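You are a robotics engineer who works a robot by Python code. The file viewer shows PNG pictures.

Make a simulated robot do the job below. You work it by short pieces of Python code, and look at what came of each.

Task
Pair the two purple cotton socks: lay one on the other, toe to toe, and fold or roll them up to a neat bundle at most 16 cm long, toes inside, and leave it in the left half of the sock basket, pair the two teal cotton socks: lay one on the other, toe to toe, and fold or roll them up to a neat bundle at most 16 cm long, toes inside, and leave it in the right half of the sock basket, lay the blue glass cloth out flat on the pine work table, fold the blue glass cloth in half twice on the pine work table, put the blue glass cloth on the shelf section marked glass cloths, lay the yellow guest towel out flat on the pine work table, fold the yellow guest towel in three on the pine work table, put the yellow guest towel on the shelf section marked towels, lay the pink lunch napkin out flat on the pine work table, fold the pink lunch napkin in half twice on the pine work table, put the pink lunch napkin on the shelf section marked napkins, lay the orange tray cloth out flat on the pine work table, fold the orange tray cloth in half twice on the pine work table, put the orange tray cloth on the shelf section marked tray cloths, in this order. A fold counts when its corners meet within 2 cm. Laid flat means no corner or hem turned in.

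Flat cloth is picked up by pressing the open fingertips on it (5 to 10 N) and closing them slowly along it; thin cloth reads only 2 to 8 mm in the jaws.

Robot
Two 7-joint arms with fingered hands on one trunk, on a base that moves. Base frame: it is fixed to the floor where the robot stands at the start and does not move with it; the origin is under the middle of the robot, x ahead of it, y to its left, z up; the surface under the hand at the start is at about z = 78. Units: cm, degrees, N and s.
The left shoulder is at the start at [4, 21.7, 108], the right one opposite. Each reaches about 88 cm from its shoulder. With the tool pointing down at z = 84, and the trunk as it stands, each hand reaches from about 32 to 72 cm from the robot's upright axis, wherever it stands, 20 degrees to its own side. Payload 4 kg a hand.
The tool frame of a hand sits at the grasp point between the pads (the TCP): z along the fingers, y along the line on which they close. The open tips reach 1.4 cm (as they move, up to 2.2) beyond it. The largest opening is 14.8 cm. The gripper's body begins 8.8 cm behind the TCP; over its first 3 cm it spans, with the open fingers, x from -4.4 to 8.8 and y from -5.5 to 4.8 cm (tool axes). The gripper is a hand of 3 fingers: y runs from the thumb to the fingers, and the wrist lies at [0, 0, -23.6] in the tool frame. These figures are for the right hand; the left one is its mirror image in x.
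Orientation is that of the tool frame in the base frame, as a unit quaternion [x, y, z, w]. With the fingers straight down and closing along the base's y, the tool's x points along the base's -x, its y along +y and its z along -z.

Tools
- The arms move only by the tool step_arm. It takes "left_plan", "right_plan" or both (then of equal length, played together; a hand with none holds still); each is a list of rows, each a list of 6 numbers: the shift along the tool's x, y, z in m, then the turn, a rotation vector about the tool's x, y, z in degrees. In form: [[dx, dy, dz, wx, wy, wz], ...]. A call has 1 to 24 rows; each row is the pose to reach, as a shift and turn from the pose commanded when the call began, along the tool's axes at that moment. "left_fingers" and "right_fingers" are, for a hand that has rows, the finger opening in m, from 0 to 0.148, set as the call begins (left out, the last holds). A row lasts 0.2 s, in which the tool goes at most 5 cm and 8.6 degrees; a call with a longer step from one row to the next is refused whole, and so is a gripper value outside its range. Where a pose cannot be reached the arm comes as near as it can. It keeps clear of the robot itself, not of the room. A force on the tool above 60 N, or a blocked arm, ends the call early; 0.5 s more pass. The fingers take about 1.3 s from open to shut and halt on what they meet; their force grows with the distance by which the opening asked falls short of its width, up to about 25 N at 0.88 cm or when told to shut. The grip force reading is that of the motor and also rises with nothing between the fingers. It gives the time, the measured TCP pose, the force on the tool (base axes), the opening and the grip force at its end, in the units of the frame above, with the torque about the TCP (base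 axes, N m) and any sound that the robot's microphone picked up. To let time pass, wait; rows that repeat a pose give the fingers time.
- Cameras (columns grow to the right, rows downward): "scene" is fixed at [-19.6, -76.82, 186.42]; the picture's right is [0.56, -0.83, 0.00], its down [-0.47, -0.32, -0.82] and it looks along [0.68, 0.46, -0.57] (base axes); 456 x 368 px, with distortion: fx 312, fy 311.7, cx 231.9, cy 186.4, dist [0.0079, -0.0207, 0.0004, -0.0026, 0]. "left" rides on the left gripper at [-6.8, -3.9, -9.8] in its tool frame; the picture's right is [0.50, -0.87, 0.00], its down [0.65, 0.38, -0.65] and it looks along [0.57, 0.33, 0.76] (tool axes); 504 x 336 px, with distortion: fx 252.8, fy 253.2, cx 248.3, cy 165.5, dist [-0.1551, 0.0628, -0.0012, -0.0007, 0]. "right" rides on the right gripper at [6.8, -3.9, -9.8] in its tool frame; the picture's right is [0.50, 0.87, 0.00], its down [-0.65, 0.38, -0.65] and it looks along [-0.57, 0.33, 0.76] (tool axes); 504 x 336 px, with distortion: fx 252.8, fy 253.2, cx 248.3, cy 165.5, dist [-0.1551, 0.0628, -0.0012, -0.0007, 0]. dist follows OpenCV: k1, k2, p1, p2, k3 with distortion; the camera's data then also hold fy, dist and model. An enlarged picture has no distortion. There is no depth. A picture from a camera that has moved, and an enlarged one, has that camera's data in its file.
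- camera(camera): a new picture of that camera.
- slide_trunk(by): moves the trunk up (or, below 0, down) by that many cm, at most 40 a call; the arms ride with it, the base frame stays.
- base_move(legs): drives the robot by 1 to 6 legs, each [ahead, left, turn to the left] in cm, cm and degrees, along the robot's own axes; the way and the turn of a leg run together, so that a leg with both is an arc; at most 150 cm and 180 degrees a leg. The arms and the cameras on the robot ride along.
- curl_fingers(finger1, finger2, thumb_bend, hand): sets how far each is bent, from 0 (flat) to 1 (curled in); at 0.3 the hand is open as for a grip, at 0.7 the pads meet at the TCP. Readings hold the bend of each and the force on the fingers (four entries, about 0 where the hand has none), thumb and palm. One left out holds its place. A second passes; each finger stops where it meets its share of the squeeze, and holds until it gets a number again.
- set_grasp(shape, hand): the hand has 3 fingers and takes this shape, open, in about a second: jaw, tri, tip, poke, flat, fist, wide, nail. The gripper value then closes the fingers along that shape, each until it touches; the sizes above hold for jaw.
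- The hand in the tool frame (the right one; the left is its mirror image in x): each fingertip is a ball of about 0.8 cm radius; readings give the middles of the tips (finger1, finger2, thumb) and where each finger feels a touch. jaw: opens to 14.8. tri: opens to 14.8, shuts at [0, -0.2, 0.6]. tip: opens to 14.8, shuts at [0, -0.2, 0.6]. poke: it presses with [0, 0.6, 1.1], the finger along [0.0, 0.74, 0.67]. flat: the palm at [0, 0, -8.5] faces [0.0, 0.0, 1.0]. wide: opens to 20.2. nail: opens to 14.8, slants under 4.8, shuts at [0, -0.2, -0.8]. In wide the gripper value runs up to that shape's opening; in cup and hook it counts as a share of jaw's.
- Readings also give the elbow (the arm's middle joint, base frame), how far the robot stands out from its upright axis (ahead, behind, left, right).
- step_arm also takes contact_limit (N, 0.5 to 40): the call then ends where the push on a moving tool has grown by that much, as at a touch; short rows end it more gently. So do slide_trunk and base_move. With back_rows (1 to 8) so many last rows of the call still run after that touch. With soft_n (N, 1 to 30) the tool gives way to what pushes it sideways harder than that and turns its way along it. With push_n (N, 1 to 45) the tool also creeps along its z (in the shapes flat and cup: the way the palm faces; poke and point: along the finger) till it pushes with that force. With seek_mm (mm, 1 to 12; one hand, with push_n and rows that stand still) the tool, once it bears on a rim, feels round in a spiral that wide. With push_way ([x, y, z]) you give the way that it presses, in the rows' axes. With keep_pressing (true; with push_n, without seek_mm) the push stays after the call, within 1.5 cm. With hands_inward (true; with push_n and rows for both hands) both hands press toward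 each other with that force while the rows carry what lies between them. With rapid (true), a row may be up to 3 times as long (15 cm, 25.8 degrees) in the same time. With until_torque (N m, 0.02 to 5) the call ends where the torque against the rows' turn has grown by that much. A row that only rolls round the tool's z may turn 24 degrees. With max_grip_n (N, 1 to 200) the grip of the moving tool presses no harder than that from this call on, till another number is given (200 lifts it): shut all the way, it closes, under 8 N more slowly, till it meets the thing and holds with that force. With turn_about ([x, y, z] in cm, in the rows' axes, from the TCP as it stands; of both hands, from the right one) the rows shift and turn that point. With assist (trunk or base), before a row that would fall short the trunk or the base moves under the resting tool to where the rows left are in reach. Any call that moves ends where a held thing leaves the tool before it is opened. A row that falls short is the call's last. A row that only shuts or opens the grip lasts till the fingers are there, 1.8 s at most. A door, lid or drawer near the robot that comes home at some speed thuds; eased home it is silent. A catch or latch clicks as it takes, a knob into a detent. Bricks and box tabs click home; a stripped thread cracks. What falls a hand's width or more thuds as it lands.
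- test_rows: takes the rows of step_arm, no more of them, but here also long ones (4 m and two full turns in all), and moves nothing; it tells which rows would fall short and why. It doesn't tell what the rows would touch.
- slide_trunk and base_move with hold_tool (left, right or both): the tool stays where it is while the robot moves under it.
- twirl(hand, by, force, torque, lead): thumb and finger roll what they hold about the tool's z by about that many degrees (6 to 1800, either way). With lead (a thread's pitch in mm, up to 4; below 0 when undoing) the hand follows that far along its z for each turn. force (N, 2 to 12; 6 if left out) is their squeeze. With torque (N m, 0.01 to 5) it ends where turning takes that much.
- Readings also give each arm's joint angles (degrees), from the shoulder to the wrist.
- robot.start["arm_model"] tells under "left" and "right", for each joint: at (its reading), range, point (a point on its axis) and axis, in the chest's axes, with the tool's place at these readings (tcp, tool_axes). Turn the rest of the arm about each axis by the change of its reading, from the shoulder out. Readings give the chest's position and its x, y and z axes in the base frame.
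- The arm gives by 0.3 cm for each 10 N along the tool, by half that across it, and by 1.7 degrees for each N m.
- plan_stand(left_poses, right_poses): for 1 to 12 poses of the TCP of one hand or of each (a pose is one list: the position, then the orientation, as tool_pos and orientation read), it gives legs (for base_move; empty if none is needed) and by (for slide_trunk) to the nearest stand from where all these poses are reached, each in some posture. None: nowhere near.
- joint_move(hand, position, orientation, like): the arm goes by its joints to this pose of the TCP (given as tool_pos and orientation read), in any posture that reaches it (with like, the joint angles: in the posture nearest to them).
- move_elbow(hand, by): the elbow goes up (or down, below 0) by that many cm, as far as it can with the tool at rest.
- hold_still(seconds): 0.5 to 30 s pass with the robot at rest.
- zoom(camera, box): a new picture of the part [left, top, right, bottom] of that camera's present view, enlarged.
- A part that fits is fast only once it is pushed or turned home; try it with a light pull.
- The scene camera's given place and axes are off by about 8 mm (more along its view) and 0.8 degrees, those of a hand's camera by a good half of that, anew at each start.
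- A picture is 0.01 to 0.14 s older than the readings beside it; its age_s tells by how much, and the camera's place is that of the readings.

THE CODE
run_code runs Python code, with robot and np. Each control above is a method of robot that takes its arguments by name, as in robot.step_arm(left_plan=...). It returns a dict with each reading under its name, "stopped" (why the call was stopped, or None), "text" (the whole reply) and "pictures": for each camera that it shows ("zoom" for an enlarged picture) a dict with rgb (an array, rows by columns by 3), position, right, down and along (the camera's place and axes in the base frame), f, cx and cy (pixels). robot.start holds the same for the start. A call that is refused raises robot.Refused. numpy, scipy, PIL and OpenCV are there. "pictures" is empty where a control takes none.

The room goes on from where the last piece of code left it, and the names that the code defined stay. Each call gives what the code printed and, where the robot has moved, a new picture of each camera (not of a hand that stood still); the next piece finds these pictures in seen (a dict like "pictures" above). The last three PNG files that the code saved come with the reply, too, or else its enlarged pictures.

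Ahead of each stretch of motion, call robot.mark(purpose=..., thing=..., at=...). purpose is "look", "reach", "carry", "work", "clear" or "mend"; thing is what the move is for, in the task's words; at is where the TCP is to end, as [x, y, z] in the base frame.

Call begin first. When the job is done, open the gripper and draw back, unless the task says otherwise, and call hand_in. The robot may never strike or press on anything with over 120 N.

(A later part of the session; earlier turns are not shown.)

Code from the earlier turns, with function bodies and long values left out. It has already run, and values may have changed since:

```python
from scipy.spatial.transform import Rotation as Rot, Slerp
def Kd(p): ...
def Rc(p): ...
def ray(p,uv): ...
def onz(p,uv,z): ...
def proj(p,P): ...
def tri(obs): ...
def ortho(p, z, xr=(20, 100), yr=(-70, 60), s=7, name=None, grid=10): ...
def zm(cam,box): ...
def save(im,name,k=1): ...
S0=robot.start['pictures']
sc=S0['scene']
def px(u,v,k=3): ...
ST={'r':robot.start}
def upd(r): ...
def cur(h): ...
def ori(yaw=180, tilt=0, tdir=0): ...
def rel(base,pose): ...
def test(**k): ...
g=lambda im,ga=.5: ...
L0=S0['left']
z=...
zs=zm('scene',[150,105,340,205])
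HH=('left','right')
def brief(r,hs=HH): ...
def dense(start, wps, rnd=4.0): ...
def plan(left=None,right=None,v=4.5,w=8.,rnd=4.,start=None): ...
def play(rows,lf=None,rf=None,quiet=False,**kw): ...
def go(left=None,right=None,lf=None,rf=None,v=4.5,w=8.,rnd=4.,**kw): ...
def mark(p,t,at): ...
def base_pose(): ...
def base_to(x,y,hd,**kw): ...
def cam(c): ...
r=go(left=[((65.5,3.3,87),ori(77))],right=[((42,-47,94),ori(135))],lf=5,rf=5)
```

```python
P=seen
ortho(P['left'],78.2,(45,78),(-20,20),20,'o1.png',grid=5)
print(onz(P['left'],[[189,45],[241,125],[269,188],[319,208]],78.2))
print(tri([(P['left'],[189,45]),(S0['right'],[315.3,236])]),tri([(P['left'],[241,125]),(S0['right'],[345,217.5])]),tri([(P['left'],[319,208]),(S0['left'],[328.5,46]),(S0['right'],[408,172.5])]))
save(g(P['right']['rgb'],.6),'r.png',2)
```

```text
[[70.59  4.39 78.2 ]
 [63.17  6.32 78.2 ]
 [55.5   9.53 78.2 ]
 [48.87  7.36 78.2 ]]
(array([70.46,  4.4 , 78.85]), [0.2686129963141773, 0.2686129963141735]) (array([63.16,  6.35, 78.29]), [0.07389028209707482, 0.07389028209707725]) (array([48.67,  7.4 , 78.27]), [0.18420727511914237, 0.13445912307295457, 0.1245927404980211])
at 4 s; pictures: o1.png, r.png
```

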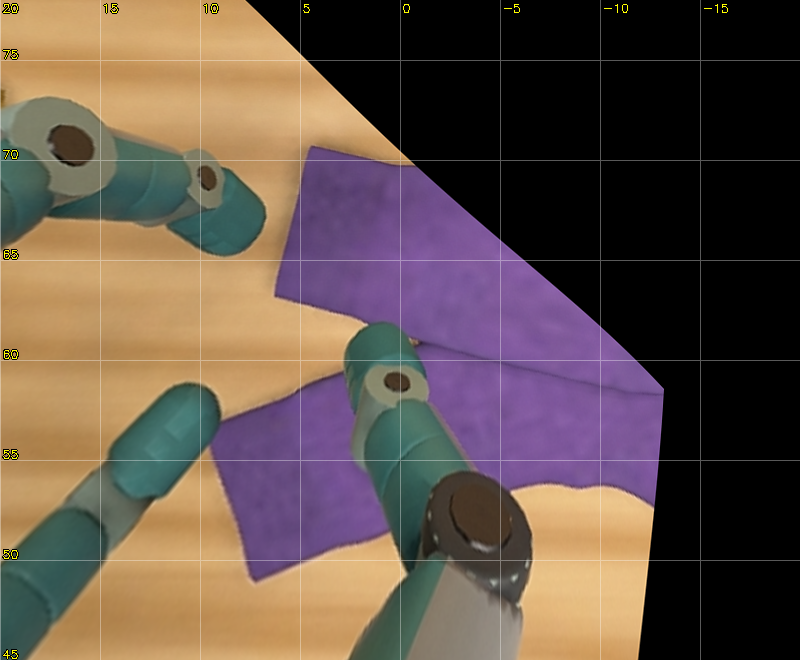

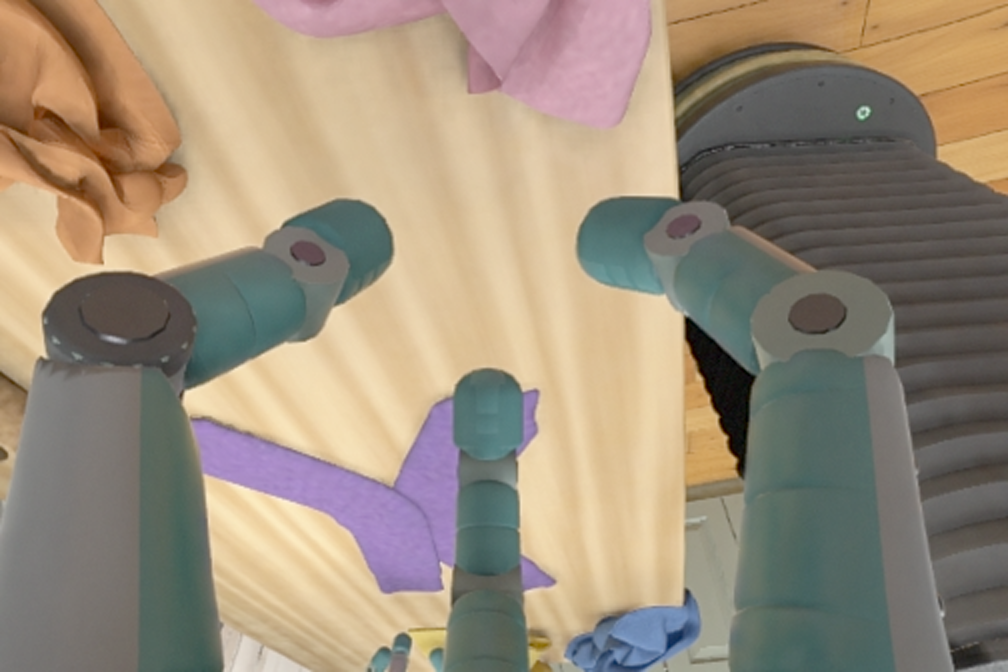

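```python
Z6=[0,0,0,0,0,0]
def press(hs,n=7,rows=3,**kw):
    if isinstance(hs,str): hs=[hs]
    r=upd(robot.step_arm(**{h+'_plan':[Z6]*rows for h in hs},push_n=n,**kw)); brief(r,hs); return r
def fing(hs,w,rows=1,**kw):
    if isinstance(hs,str): hs=[hs]
    a={h+'_plan':[Z6]*rows for h in hs}; a.update({h+'_fingers':w/100 for h in hs})
    r=upd(robot.step_arm(**a,**kw)); brief(r,hs); return r
mark('reach','purple cotton sock',[66.25,2.7,79.6])
go(left=[((66.25,2.7,80.6),ori(76))],lf=4.5,v=3)
r=press('left',7); print(r['text'])
p1=cam('left')
r=fing('left',0,push_n=7,max_grip_n=15); print(r['text'])
save(np.hstack([p1['rgb'],cam('left')['rgb']]),'l.png',1.5)
```

```text
L p [66.33, 2.56, 80.42] F [-0.4, -0.3, -0.9] w 4.48 g 0.1 q [90, 14, -98, 50, -116, 100, -89] el [44, 20, 107]
L p [66.33, 2.69, 79.59] F [0.8, -0.1, 1.6] w 4.5 g 0.0 q [89, 14, -98, 50, -116, 99, -89] el [44, 20, 107]
clock: 6.7
left_tool_pos: [66.33, 2.69, 79.59]
left_orientation: [0.121, 0.993, -0.001, -0.001]
left_wrist_force: [0.8, -0.1, 1.6]
left_mean force: [-0.21, -0.19, 0.1]
left_ft_torque: [-0.02, 0.03, 0.0]
left_gripper_width: 4.5
left_finger_force: 0.0
left_shape: jaw
left_bend: [0.58, 0.58, 0.58]
left_finger forces: [0.0, 0.0, 0.1, 0.1, 0.0, 0.0]
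left_fingertips: [[-2.62, 1.58, 0.68], [2.56, 1.47, 0.6], [-0.02, -3.14, 0.6]]
left_joint angles: [88.8, 13.8, -98.0, 49.7, -116.0, 99.3, -89.0]
left_elbow: [44.12, 20.46, 106.81]
right_tool_pos: [41.72, -47.0, 94.14]
right_orientation: [-0.383, 0.924, 0.0, 0.0]
right_wrist_force: [0.4, 0.0, 0.0]
right_mean force: [-0.22, -0.06, -0.16]
right_ft_torque: [-0.02, 0.0, 0.01]
right_gripper_width: 5.03
right_finger_force: 0.0
right_shape: jaw
right_bend: [0.57, 0.57, 0.56]
right_finger forces: [0.1, 0.0, 0.1, 0.0, 0.0, 0.0]
right_fingertips: [[2.76, 1.62, 0.59], [-2.8, 1.6, 0.62], [-0.01, -3.22, 0.57]]
right_joint angles: [104.9, 60.2, -93.3, 93.2, -124.7, 122.8, 26.0]
right_elbow: [15.08, -55.16, 113.35]
left joints allow a turn about the tool's z of: [80.0, -280.0]
trunk travel left (down, up): [-25.0, 25.6]
robot x, y, heading: [-0.29, 0.03, -9.7]
stands out: [74.0, 27.6, 34.6, 58.8]
chest position: [0.55, -0.04, 107.94]
chest axes: [[0.9854, -0.1704, -0.005], [0.1704, 0.9854, 0.0013], [0.0047, -0.0022, 1.0]]
L p [66.33, 2.66, 79.6] F [-0.4, -0.8, 7.1] w 1.01 g 0.1 q [89, 14, -98, 49, -116, 99, -89] el [44, 20, 106]
clock: 8.2
left_tool_pos: [66.33, 2.66, 79.6]
left_orientation: [0.121, 0.993, -0.002, -0.001]
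left_wrist_force: [-0.4, -0.8, 7.1]
left_ft_torque: [-0.04, -0.01, 0.02]
left_gripper_width: 1.01
left_finger_force: 0.1
left_shape: jaw
left_bend: [0.67, 0.67, 0.68]
left_finger forces: [0.1, 0.0, 0.1, 0.0, 0.1, 0.1]
left_fingertips: [[-1.16, 0.62, 0.62], [1.19, 0.73, 0.53], [0.02, -0.95, 0.61]]
left_joint angles: [88.6, 13.6, -98.0, 49.1, -115.9, 99.1, -89.3]
left_elbow: [44.22, 20.38, 106.4]
right_tool_pos: [41.69, -47.01, 94.15]
right_orientation: [-0.383, 0.924, 0.0, 0.0]
right_wrist_force: [-1.4, 0.4, 0.0]
right_ft_torque: [-0.01, 0.03, -0.04]
right_gripper_width: 5.03
right_finger_force: 0.1
right_shape: jaw
right_bend: [0.57, 0.57, 0.56]
right_finger forces: [0.0, 0.0, 0.0, 0.0, 0.1, 0.1]
right_fingertips: [[2.76, 1.62, 0.59], [-2.8, 1.6, 0.62], [-0.01, -3.22, 0.57]]
right_joint angles: [104.9, 60.1, -93.3, 93.1, -124.7, 122.7, 26.0]
right_elbow: [15.08, -55.16, 113.35]
left joints allow a turn about the tool's z of: [80.0, -280.0]
trunk travel left (down, up): [-25.0, 25.6]
robot x, y, heading: [-0.29, 0.03, -9.7]
stands out: [74.0, 27.6, 34.4, 58.8]
chest position: [0.5, -0.12, 107.98]
chest axes: [[0.9854, -0.1704, -0.0042], [0.1704, 0.9854, 0.0016], [0.0039, -0.0023, 1.0]]
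at 8 s; pictures: scene, left, l.png
```

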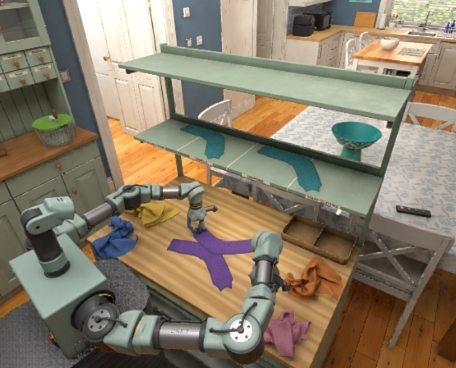

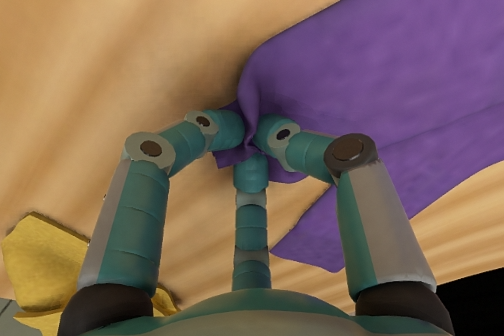

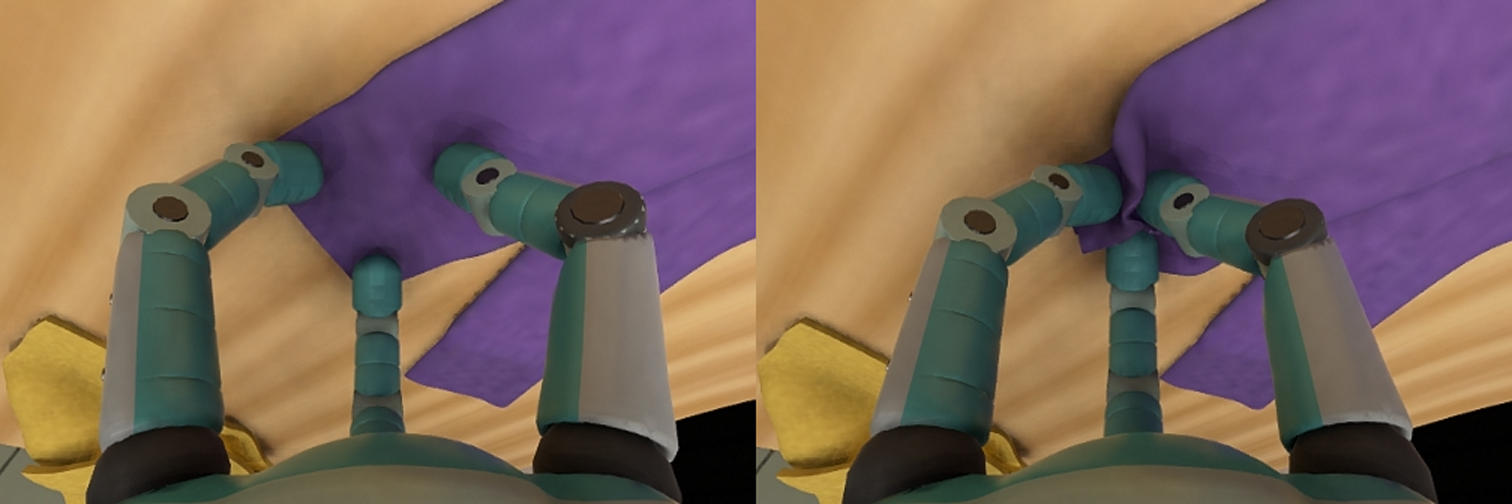

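```python
r=robot.camera(camera='left'); print(r.keys()); print(r['text'])
zm('left',[170,60,340,210]);
```

```text
dict_keys(['stopped', 'text', 'taken', 'pictures'])
taken
at 8 s; pictures: 041_zoom.png
```

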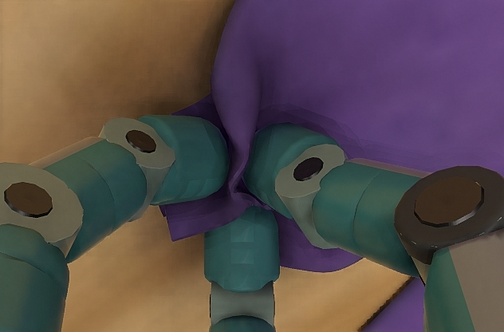

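```python
mark('carry','purple cotton sock',[64,0,88])
p,R=cur('left')
rows={'left':[(p+[0,0,dz],R) for dz in (.2,.5,1,2)]+[(p+[-.7,-.8,4.5],R),(p+[-2,-2.5,8],R)]}
r=play(rows,lf=0); print(r['left_finger forces'],r['left_fingertips'])
```

```text
L p [64.18, -0.14, 87.28] F [0.2, -0.4, 0.0] w 0.35 g 14.9 q [97, 13, -98, 56, -115, 106, -86] el [44, 20, 112]
[0.1, 0.0, 0.0, 0.0, 0.0, 0.0] [[-0.96, 0.51, 0.65], [0.83, 0.54, 0.58], [0.02, -0.82, 0.57]]
at 10 s; pictures: scene, left
```

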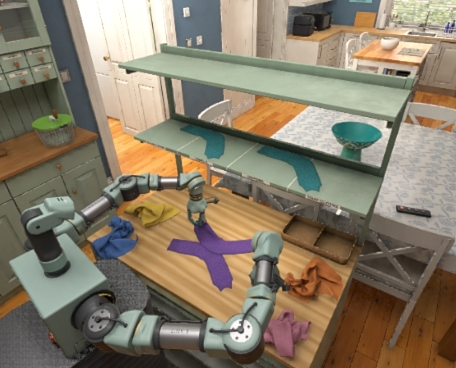

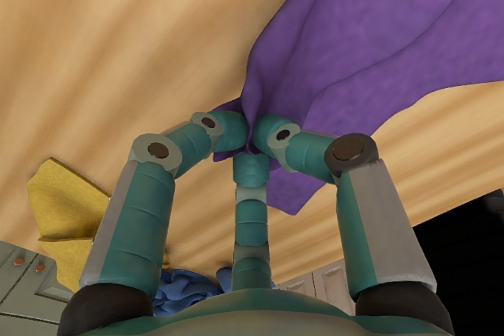

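```python
def trunk(by,**kw):
    r=upd(robot.slide_trunk(by=float(by),**kw)); print('chest',r['chest position'],r.get('stopped')); return r
mark('carry','purple cotton sock',[52,-18,124])
go(left=[((59,-11,104),ori(85))],v=4)
r=trunk(20); brief(r)
p1=cam('scene')
test(left=[((52,-18,124),ori(180)),((52,-18,124),ori(270))]);
r=go(left=[((55,-15,124),ori(178)),((52,-18,124),ori(270))])
z=zm('scene',[150,130,300,310]); save(p1['rgb'],'s.png',2)
```

```text
L p [58.91, -10.76, 103.92] F [0.9, 0.3, -0.3] w 0.35 g 15.0 q [113, -4, -101, 39, -109, 124, -86] el [40, 10, 122]
chest [0.69, -0.18, 128.04] None
L p [59.02, -10.71, 123.79] F [0.1, -0.1, 0.3] w 0.35 g 14.8 q [112, -4, -99, 40, -112, 125, -86] el [40, 10, 141]
R p [41.88, -46.94, 114.02] F [-0.4, 0.1, 0.0] w 5.03 g 0.0 q [104, 60, -93, 94, -125, 123, 26] el [15, -55, 133]
left hand would fall short: row 2 (row 2: joint 7 at its end (1 is at the shoulder); short by 0.0 cm and 72.0 degrees; another posture of the arm reaches the last pose; with assist the robot looks for a place from which the rows are in reach)
left fingertips at the last pose, as now bent (base frame): [[51.0, -18.4, 123.5], [52.6, -18.4, 123.5], [51.9, -17.0, 123.5]]
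L p [52.0, -17.9, 124.06] F [0.2, 0.7, -0.2] w 0.32 g 14.9 q [108, -10, -80, 47, -133, 136, 108] el [39, 6, 139]
at 23 s; pictures: scene, right, left, s.png
```

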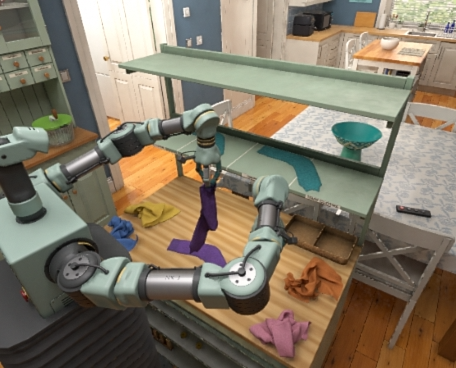

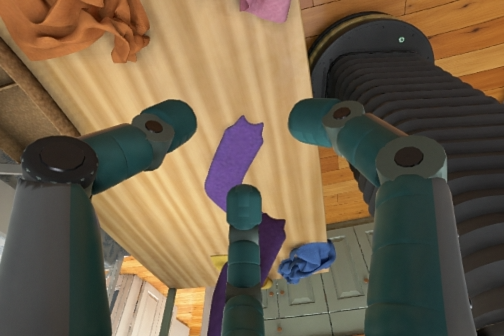

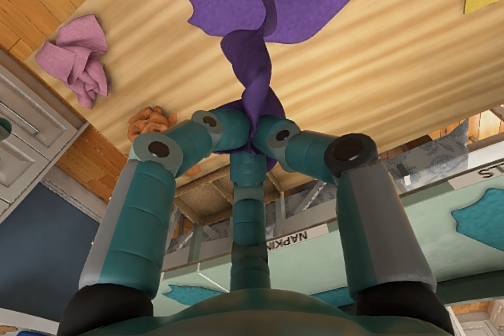

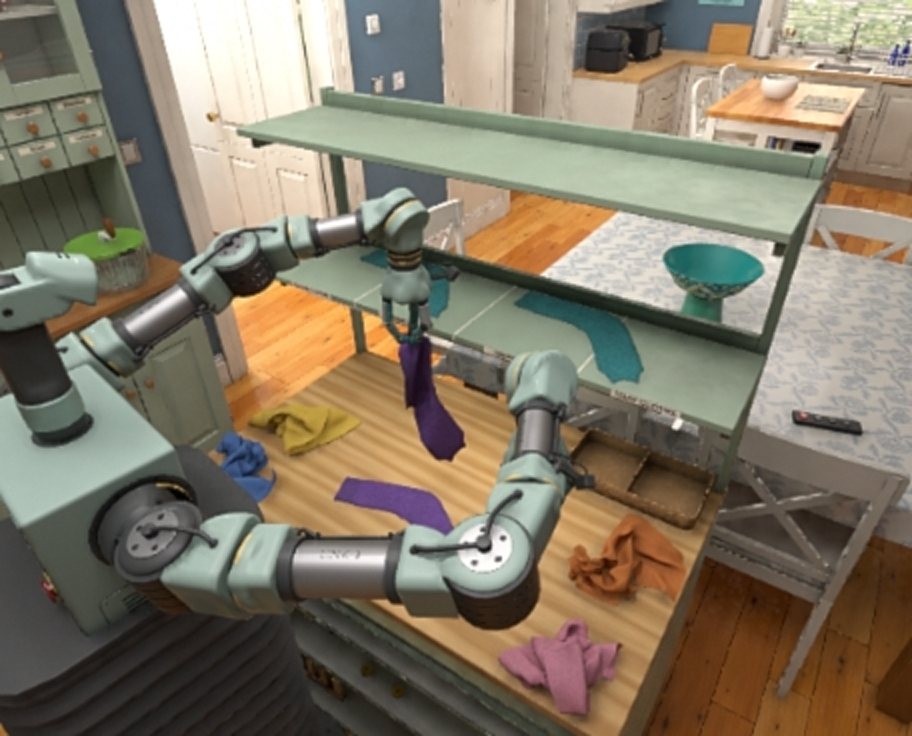

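```python
za=zm('scene',[160,165,260,285]); zb=zm('right',[170,170,340,336]); zc=zm('left',[160,0,360,160])
for z in (za,zb,zc): print(z['rgb'].shape)
save(g(za['rgb'],.7),'a.png',1.5);save(g(zb['rgb'],.7),'b.png',1.5);save(g(zc['rgb'],.7),'c.png',1.5)
```

```text
(373, 456, 3)
(332, 504, 3)
(332, 504, 3)
at 25 s; pictures: a.png, b.png, c.png
```

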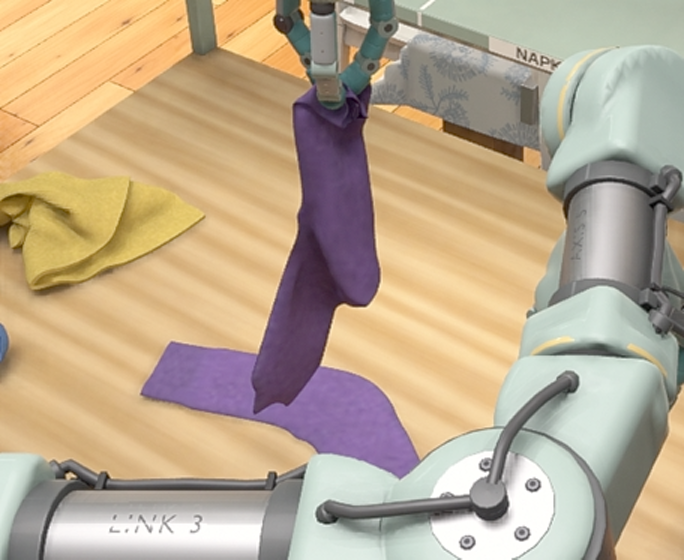

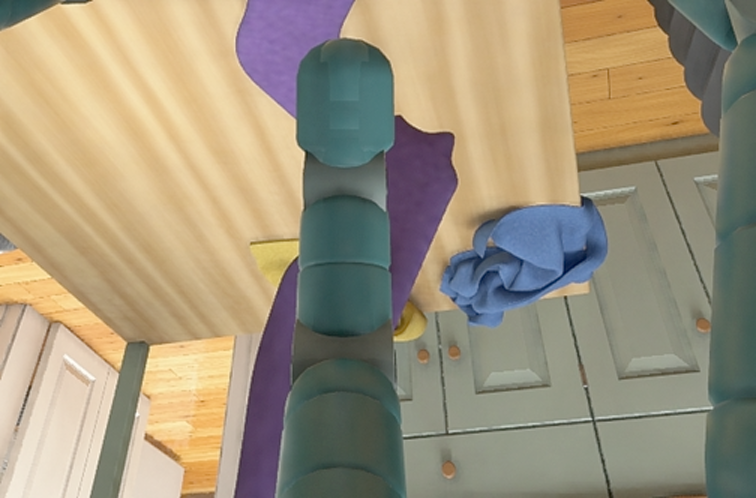

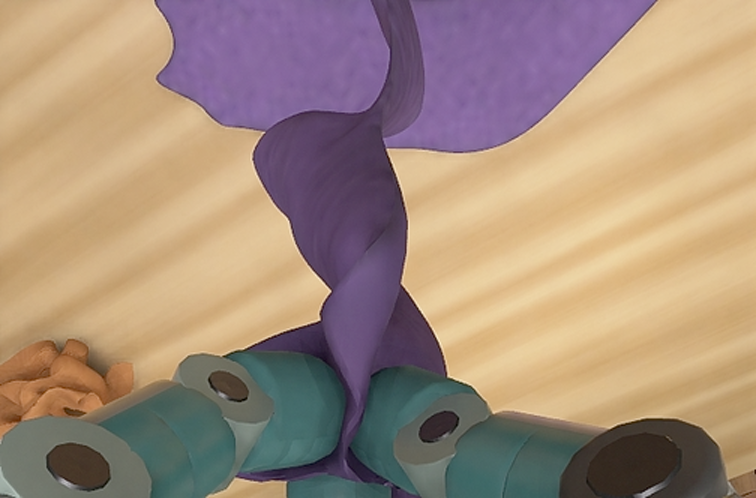

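```python
for a,b in (((255,412),(453,134)),((289,405),(398,116)),((251,380),(457,178))):
    print(tri([(za,px(*a,1.5)),(zb,px(*b,1.5))]))
ortho(cam('right'),78.2,(38,72),(-38,15),16,'o1.png',grid=5);
ortho(cam('left'),78.2,(38,72),(-38,15),16,'o2.png',grid=5);
zc=zm('left',[0,170,504,336])
```

```text
(array([ 43.55, -14.68,  93.48]), [0.27856914861392706, 0.2785691486139336])
(array([ 47.24, -15.28,  91.53]), [0.3349205607737235, 0.3349205607737155])
(array([ 43.71, -14.46,  96.98]), [0.20225278749531786, 0.20225278749534653])
at 25 s; pictures: o1.png, o2.png
```

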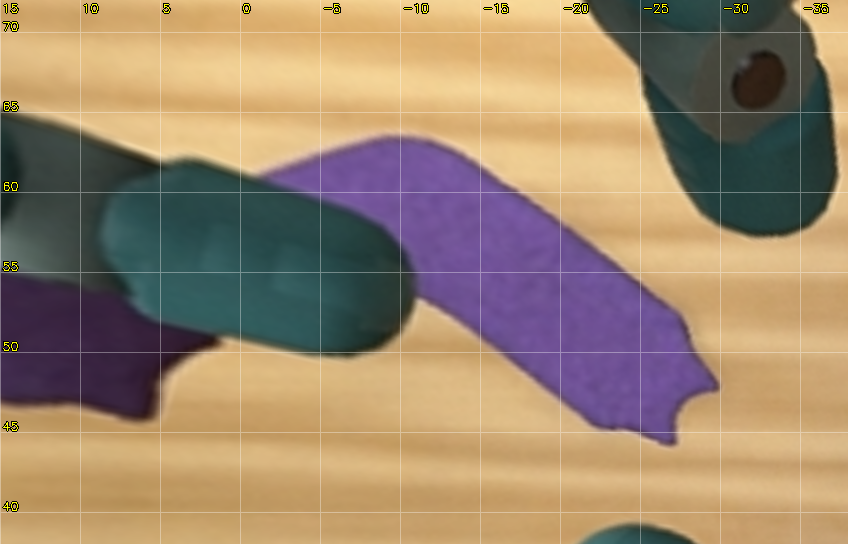

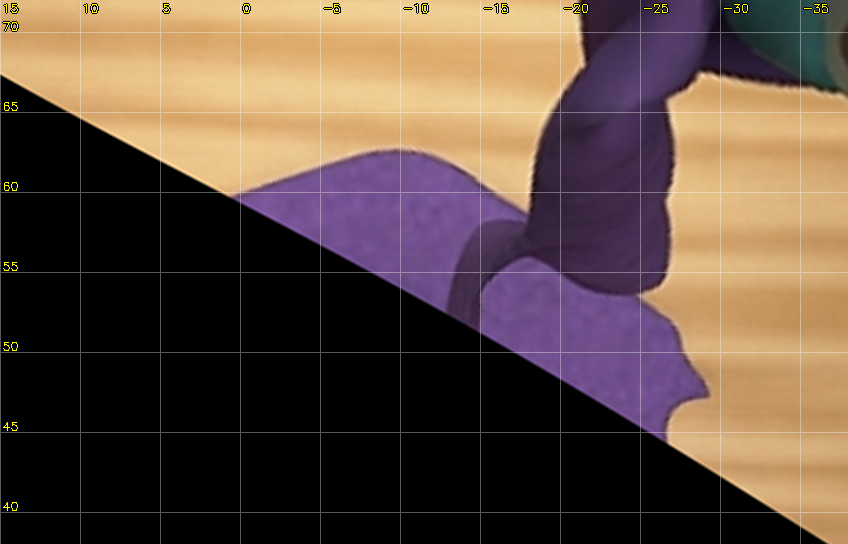

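```python
mark('carry','purple cotton sock',[55,-21,103.5])
test(left=[((52.4,-32,113),ori(270,25,-90)),((55,-21,103.5),ori(270,25,-90))]);
r=go(left=[((52.4,-32,113.5),ori(270,25,-90))],v=2.5,w=4)
za=zm('scene',[160,185,280,305]); zb=zm('right',[150,80,350,280])
save(g(za['rgb'],.7),'a.png',1.5);save(g(zb['rgb'],.7),'b.png',1.5)
```

```text
every row is in reach
left fingertips at the last pose, as now bent (base frame): [[54.0, -21.7, 103.1], [55.6, -21.9, 103.2], [55.0, -20.6, 102.6]]
L p [52.45, -32.06, 113.58] F [-0.2, 0.0, 0.2] w 0.32 g 14.7 q [87, -17, -62, 46, -136, 102, 127] el [39, 2, 128]
at 28 s; pictures: scene, left, a.png, b.png
```

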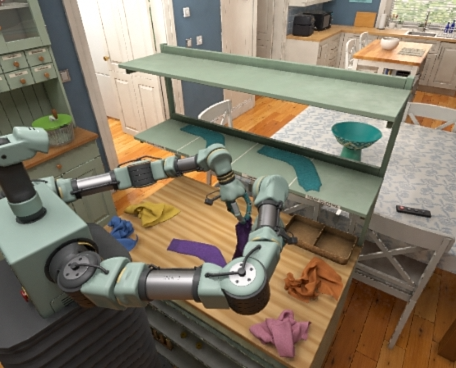

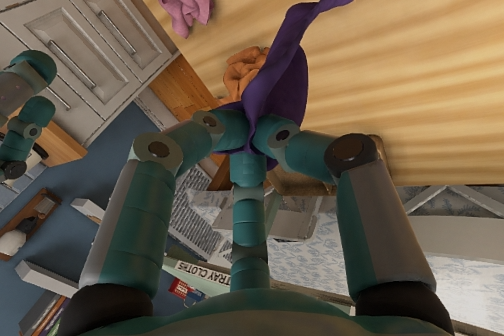

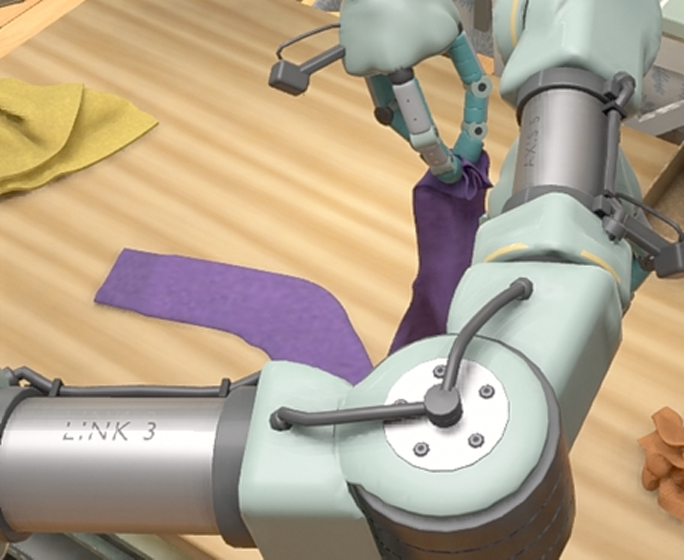

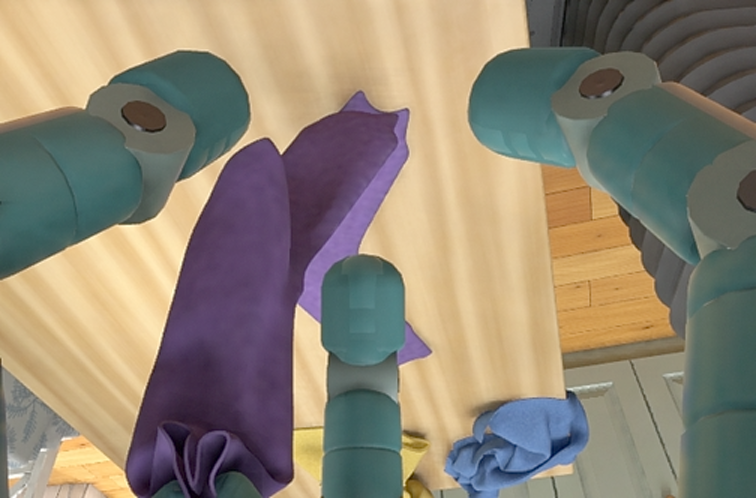

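```python
zb=zm('right',[200,90,300,190]); save(g(zb['rgb'],.6),'b.png',1.5)
zb0=zm('right',[150,80,350,280])
print(onz(zb0,[px(398,113,1.5)],83),onz(zb0,[px(360,91,1.5),px(408,108,1.5)],78.2))
```

```text
[[ 44.54 -29.8   83.  ]] [[ 47.72 -29.85  78.2 ]
 [ 44.12 -27.15  78.2 ]]
at 29 s; pictures: b.png
```

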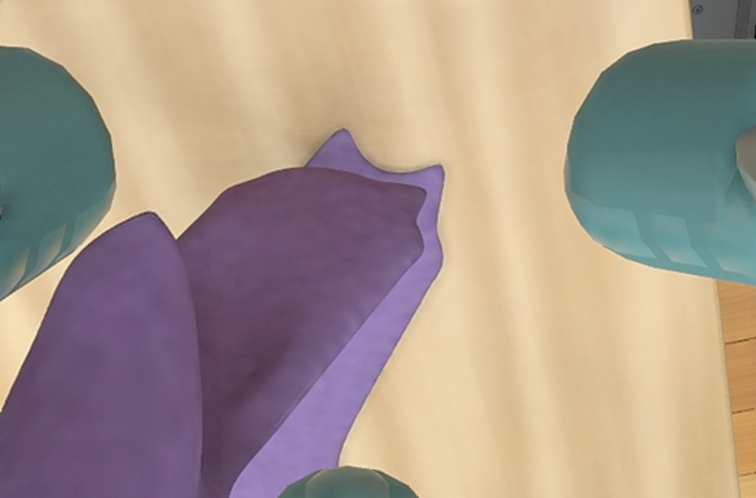

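```python
r=go(left=[((52.3,-31.5,111),ori(270,25,-90)),((52.5,-26.5,108.3),ori(270,25,-90)),((54,-19,103),ori(270,22,-90))],v=2,w=4,rnd=2)
za=zm('scene',[160,185,280,305]); zb=zm('right',[150,80,350,280])
save(g(za['rgb'],.7),'a.png',1.5);save(g(zb['rgb'],.7),'b.png',1.5)
```

```text
L p [53.98, -19.01, 102.82] F [0.4, 0.9, -0.2] w 0.32 g 14.4 q [73, 5, -66, 74, -138, 102, 132] el [43, 15, 119]
at 33 s; pictures: scene, left, a.png, b.png
```

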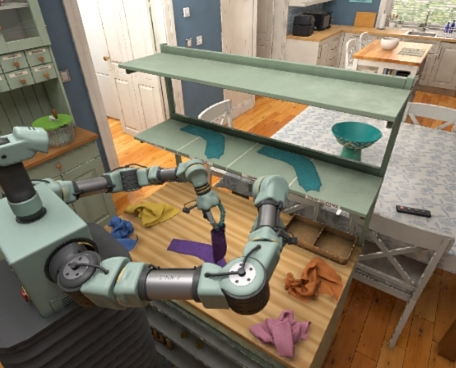

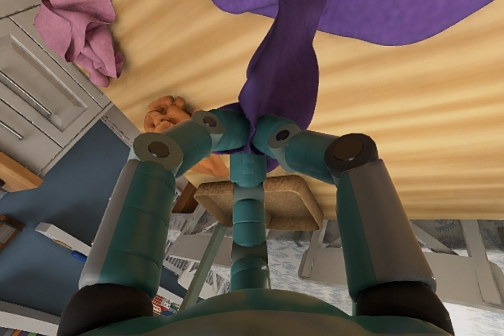

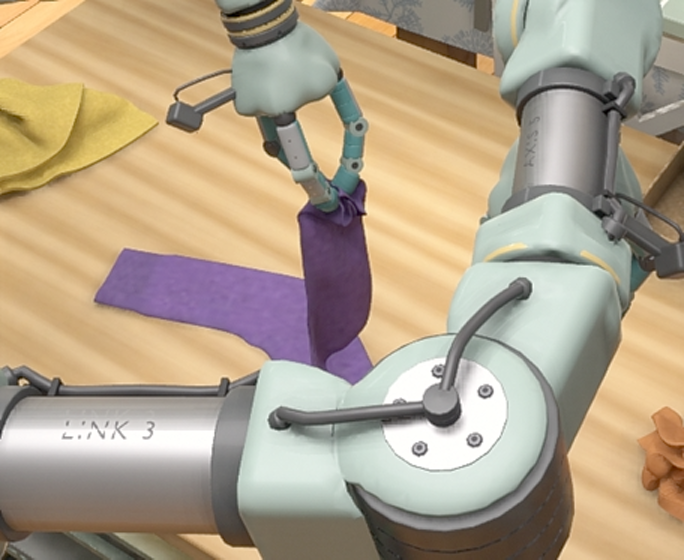

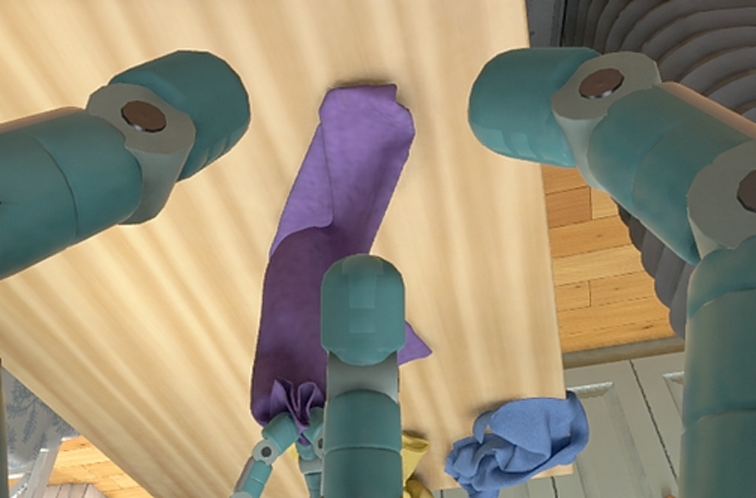

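```python
zb=zm('right',[200,90,300,190]); save(g(zb['rgb'],.6),'b.png',1.5)
zb=zm('right',[190,90,310,220]);ortho(zb,78.4,(38,68),(-38,-5),22,'o1.png',grid=5);
```

```text
at 33 s; pictures: b.png, o1.png
```

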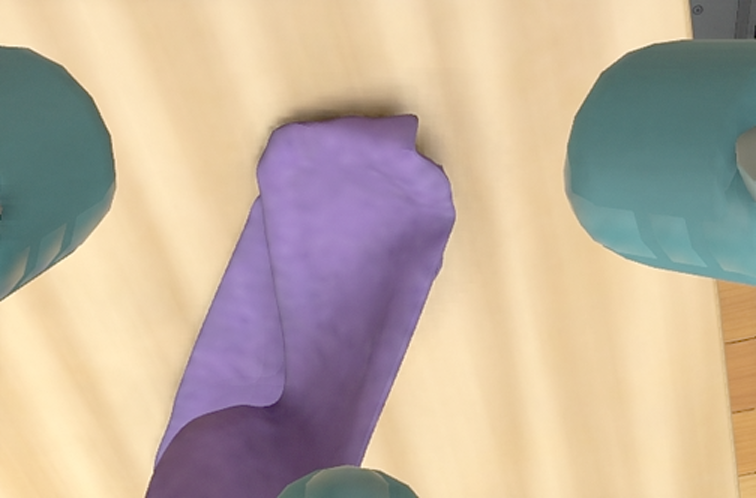

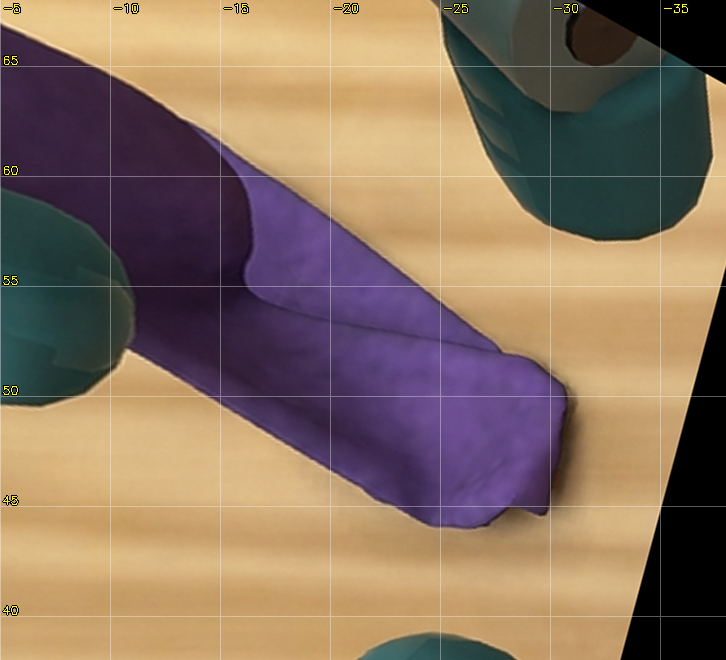

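```python
mark('carry','purple cotton sock',[59,-7,98])
r=go(left=[((59,-11.5,102),ori(272,18,-90)),((59,-7,98),ori(275,15,-90))],v=2,w=4,rnd=2)
za=zm('scene',[160,185,280,305]); 
save(g(za['rgb'],.7),'a.png',1.5)
zb=zm('right',[190,90,310,240]);save(g(zb['rgb'],.6),'b.png',1.5);ortho(zb,78.4,(38,68),(-38,-5),22,'o1.png',grid=5);
```

```text
L p [59.01, -7.05, 97.98] F [-0.9, -0.4, 0.1] w 0.32 g 14.1 q [72, 16, -70, 73, -136, 103, 125] el [43, 22, 118]
at 36 s; pictures: scene, left, a.png, b.png, o1.png
```

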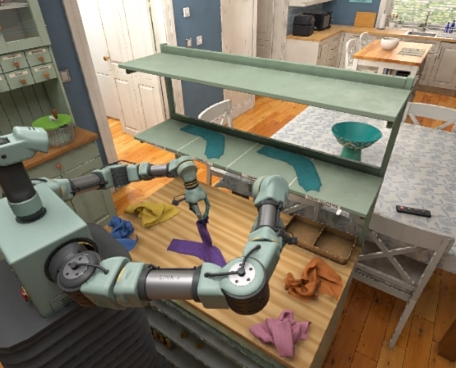

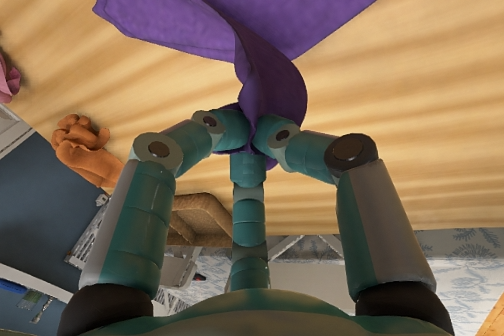

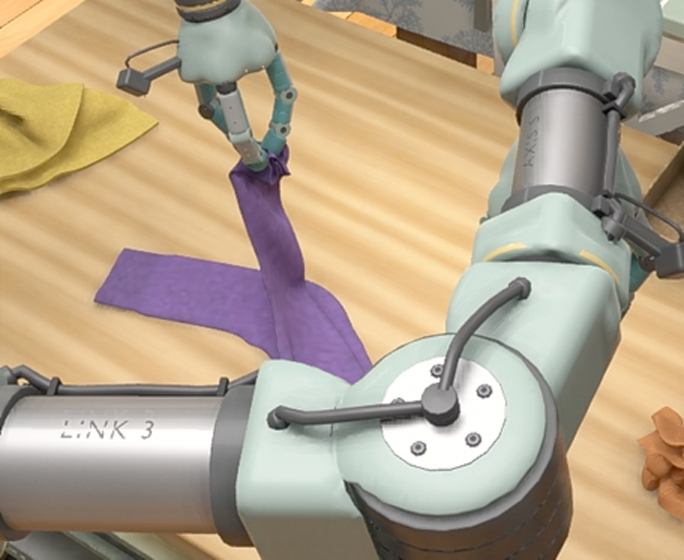

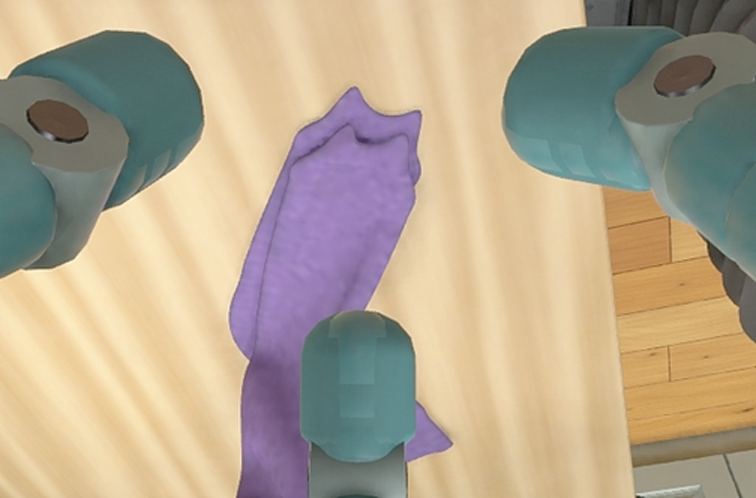

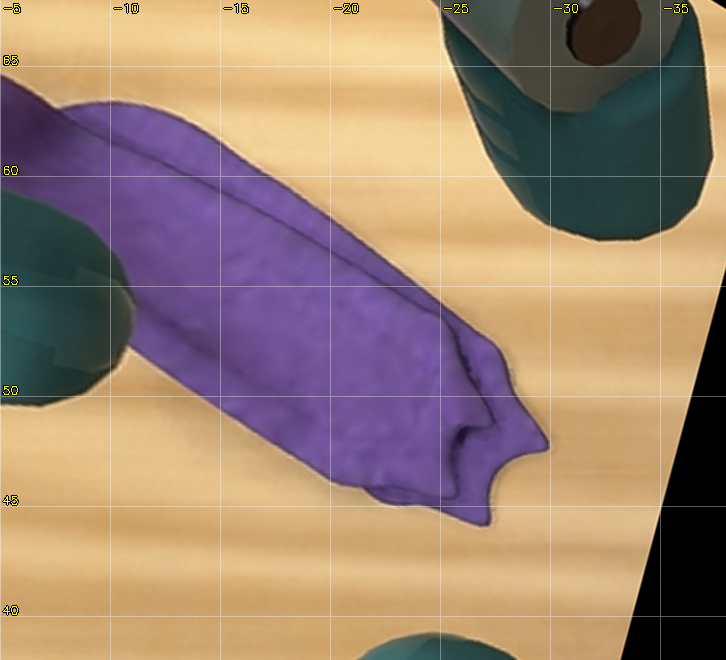

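```python
mark('carry','purple cotton sock',[53.8,6,81])
r=go(left=[((58,-3.5,90),ori(280,12,-85)),((53.8,5.8,81),ori(287,10,-73))],v=2.5,w=4,rnd=4)
za=zm('scene',[150,200,250,290]); 
save(g(za['rgb'],.7),'a.png',1.5)
save(g(cam('left')['rgb'],.7),'b.png',2)
```

```text
L p [53.7, 5.89, 81.13] F [0.8, 0.8, 0.2] w 0.32 g 15.0 q [51, 31, -70, 87, -147, 91, 141] el [36, 33, 108]
at 38 s; pictures: scene, left, a.png, b.png
```

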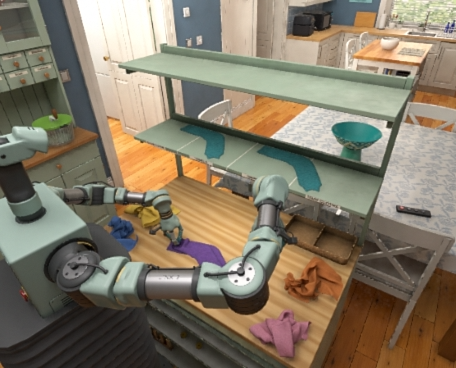

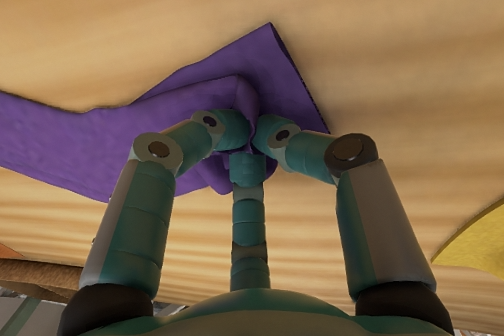

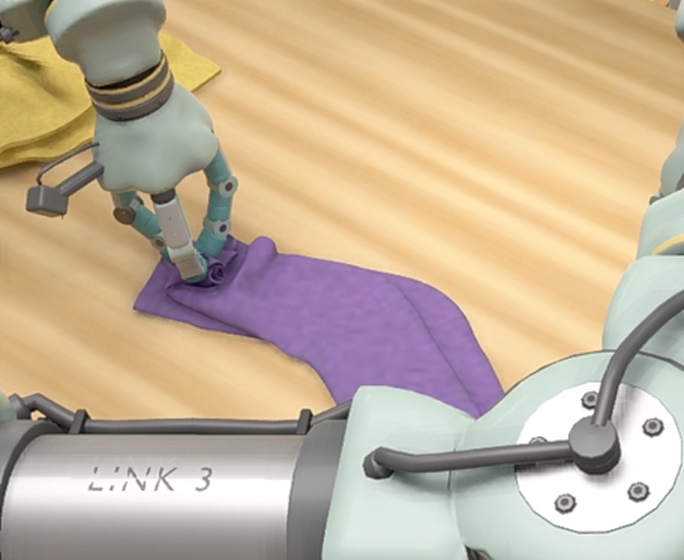

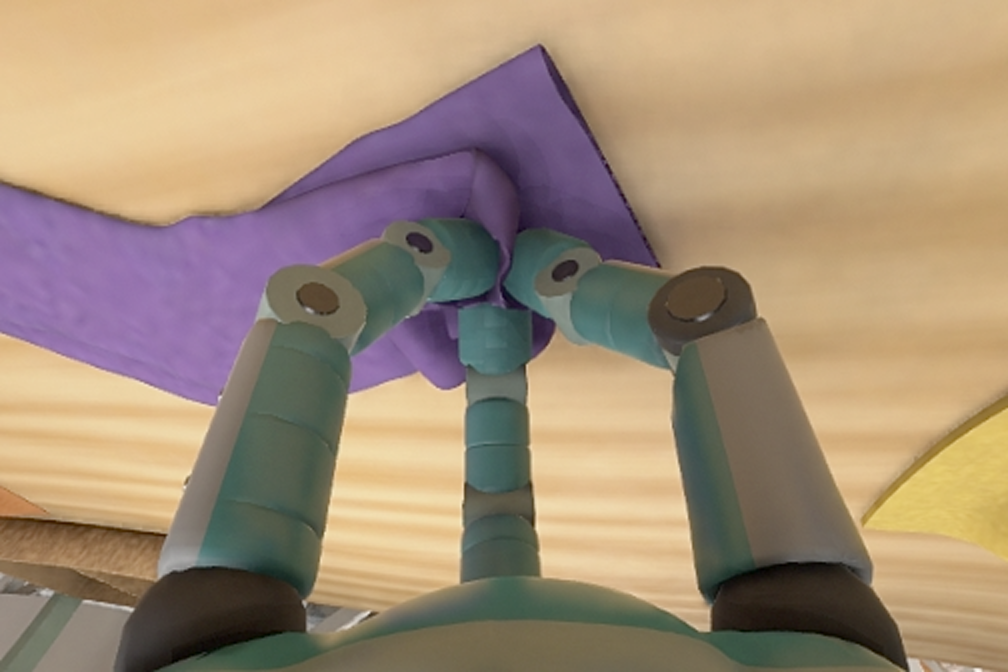

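```python
go(left=[((52.8,7.3,81),ori(287,10,-73))],v=1.2)
mark('clear','purple cotton sock',[50,14,90])
fing('left',3.5)
r=go(left=[((52.3,9,82.2),ori(287,10,-73)),((50,14,90),ori(287,0,-73))],v=3,lf=4.5)
za=zm('scene',[150,200,250,290]); 
save(g(za['rgb'],.7),'a.png',1.5)
ortho(cam('left'),78.6,(40,68),(-32,16),18,'o1.png',grid=5);
```

```text
L p [52.71, 7.21, 80.87] F [0.2, 0.0, -0.8] w 0.32 g 14.8 q [50, 34, -70, 89, -147, 90, 140] el [35, 34, 108]
L p [52.71, 7.24, 80.87] F [0.1, -0.4, -0.6] w 3.67 g 0.0 q [50, 34, -70, 89, -147, 90, 140] el [36, 34, 108]
L p [49.99, 13.96, 90.12] F [0.4, -0.2, -1.2] w 4.59 g 0.2 q [61, 43, -75, 104, -146, 109, 140] el [37, 39, 115]
at 43 s; pictures: scene, left, a.png, o1.png
```

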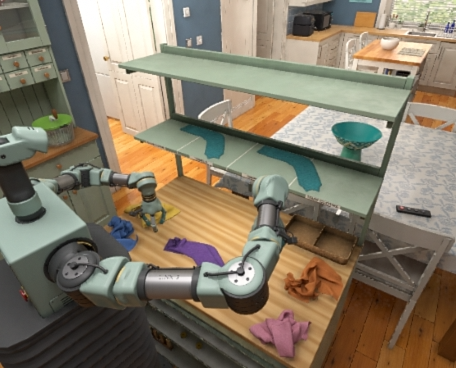

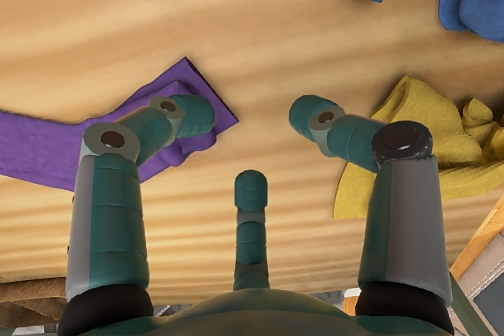

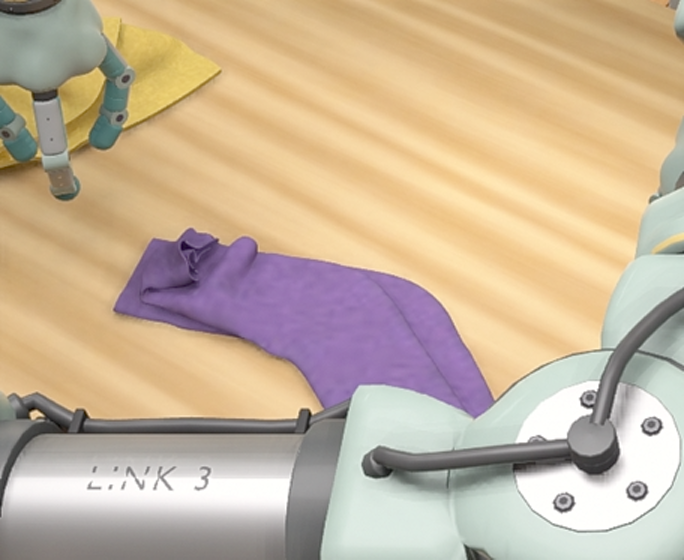

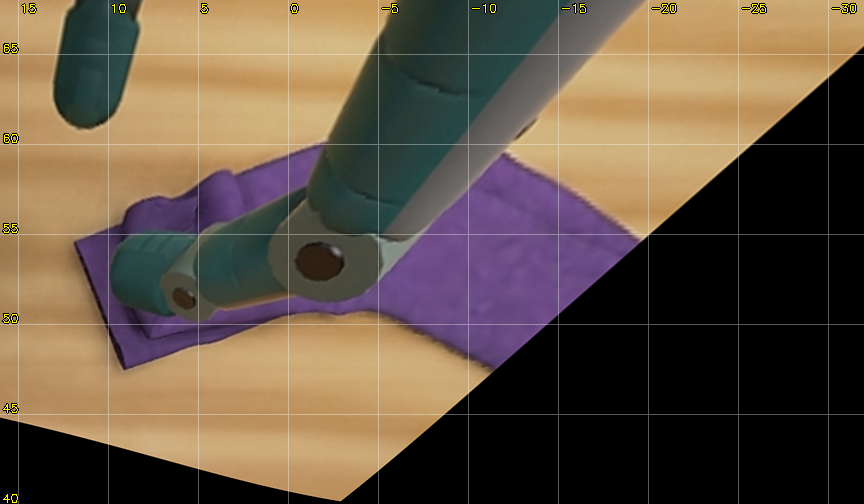

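```python
zb=zm('right',[190,90,310,240]);ortho(zb,78.5,(38,68),(-38,-5),22,'o1.png',grid=5);
ortho(zm('scene',[150,200,250,290]),78.6,(40,68),(-32,16),18,'o2.png',grid=5);
```

```text
at 43 s; pictures: o1.png, o2.png
```

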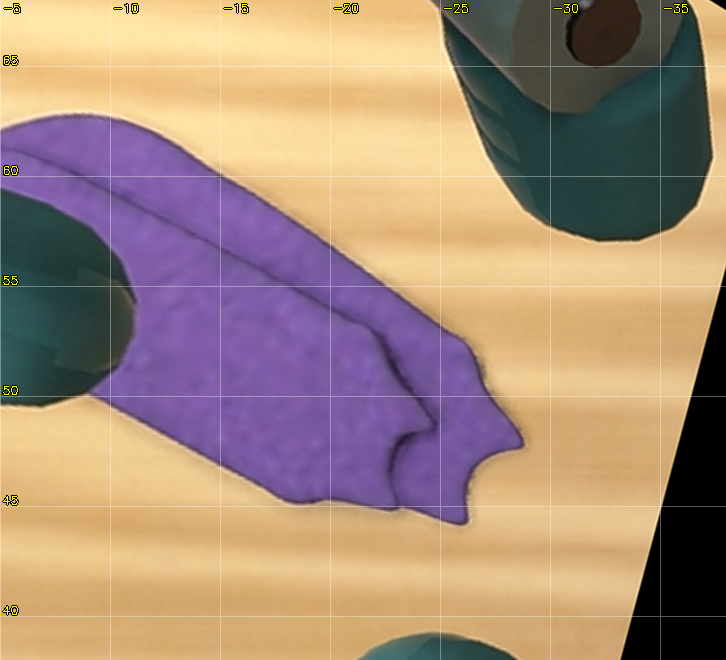

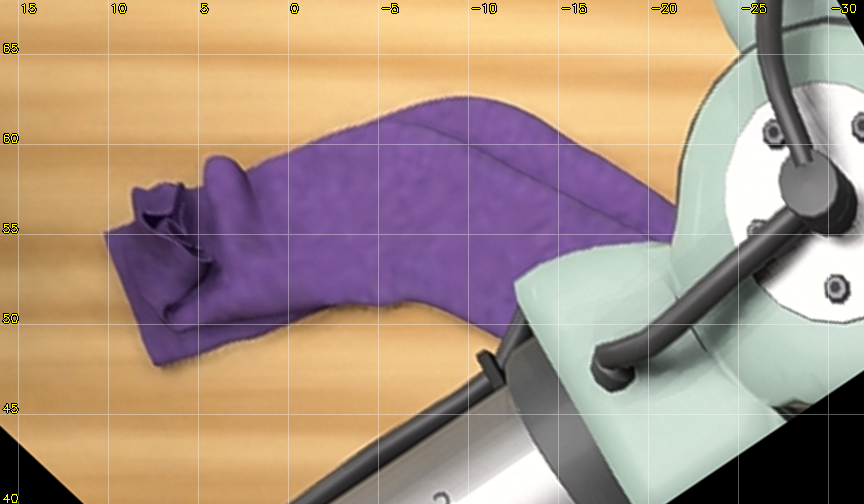

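```python
mark('reach','purple cotton socks',[49.4,-19.1,84])
trunk(-14,hold_tool='left')
r=go(left=[((50.4,11.2,83),ori(290))],right=[((49.4,-19.1,85),ori(60))],lf=3.5,rf=5.5)
ortho(cam('left'),78.4,(42,64),(-6,18),25,'o1.png',grid=5);
ortho(cam('right'),78.7,(40,64),(-34,-6),25,'o2.png',grid=5);
```

```text
chest [0.62, 0.01, 113.69] None
L p [50.5, 11.28, 82.88] F [0.0, -0.1, 0.1] w 3.47 g 0.1 q [70, 40, -75, 107, -145, 119, 143] el [39, 37, 104]
R p [49.48, -19.32, 85.0] F [0.0, -0.2, -0.5] w 5.53 g 0.1 q [76, 26, -78, 93, -143, 119, 135] el [31, -40, 106]
at 49 s; pictures: scene, right, left, o1.png, o2.png
```

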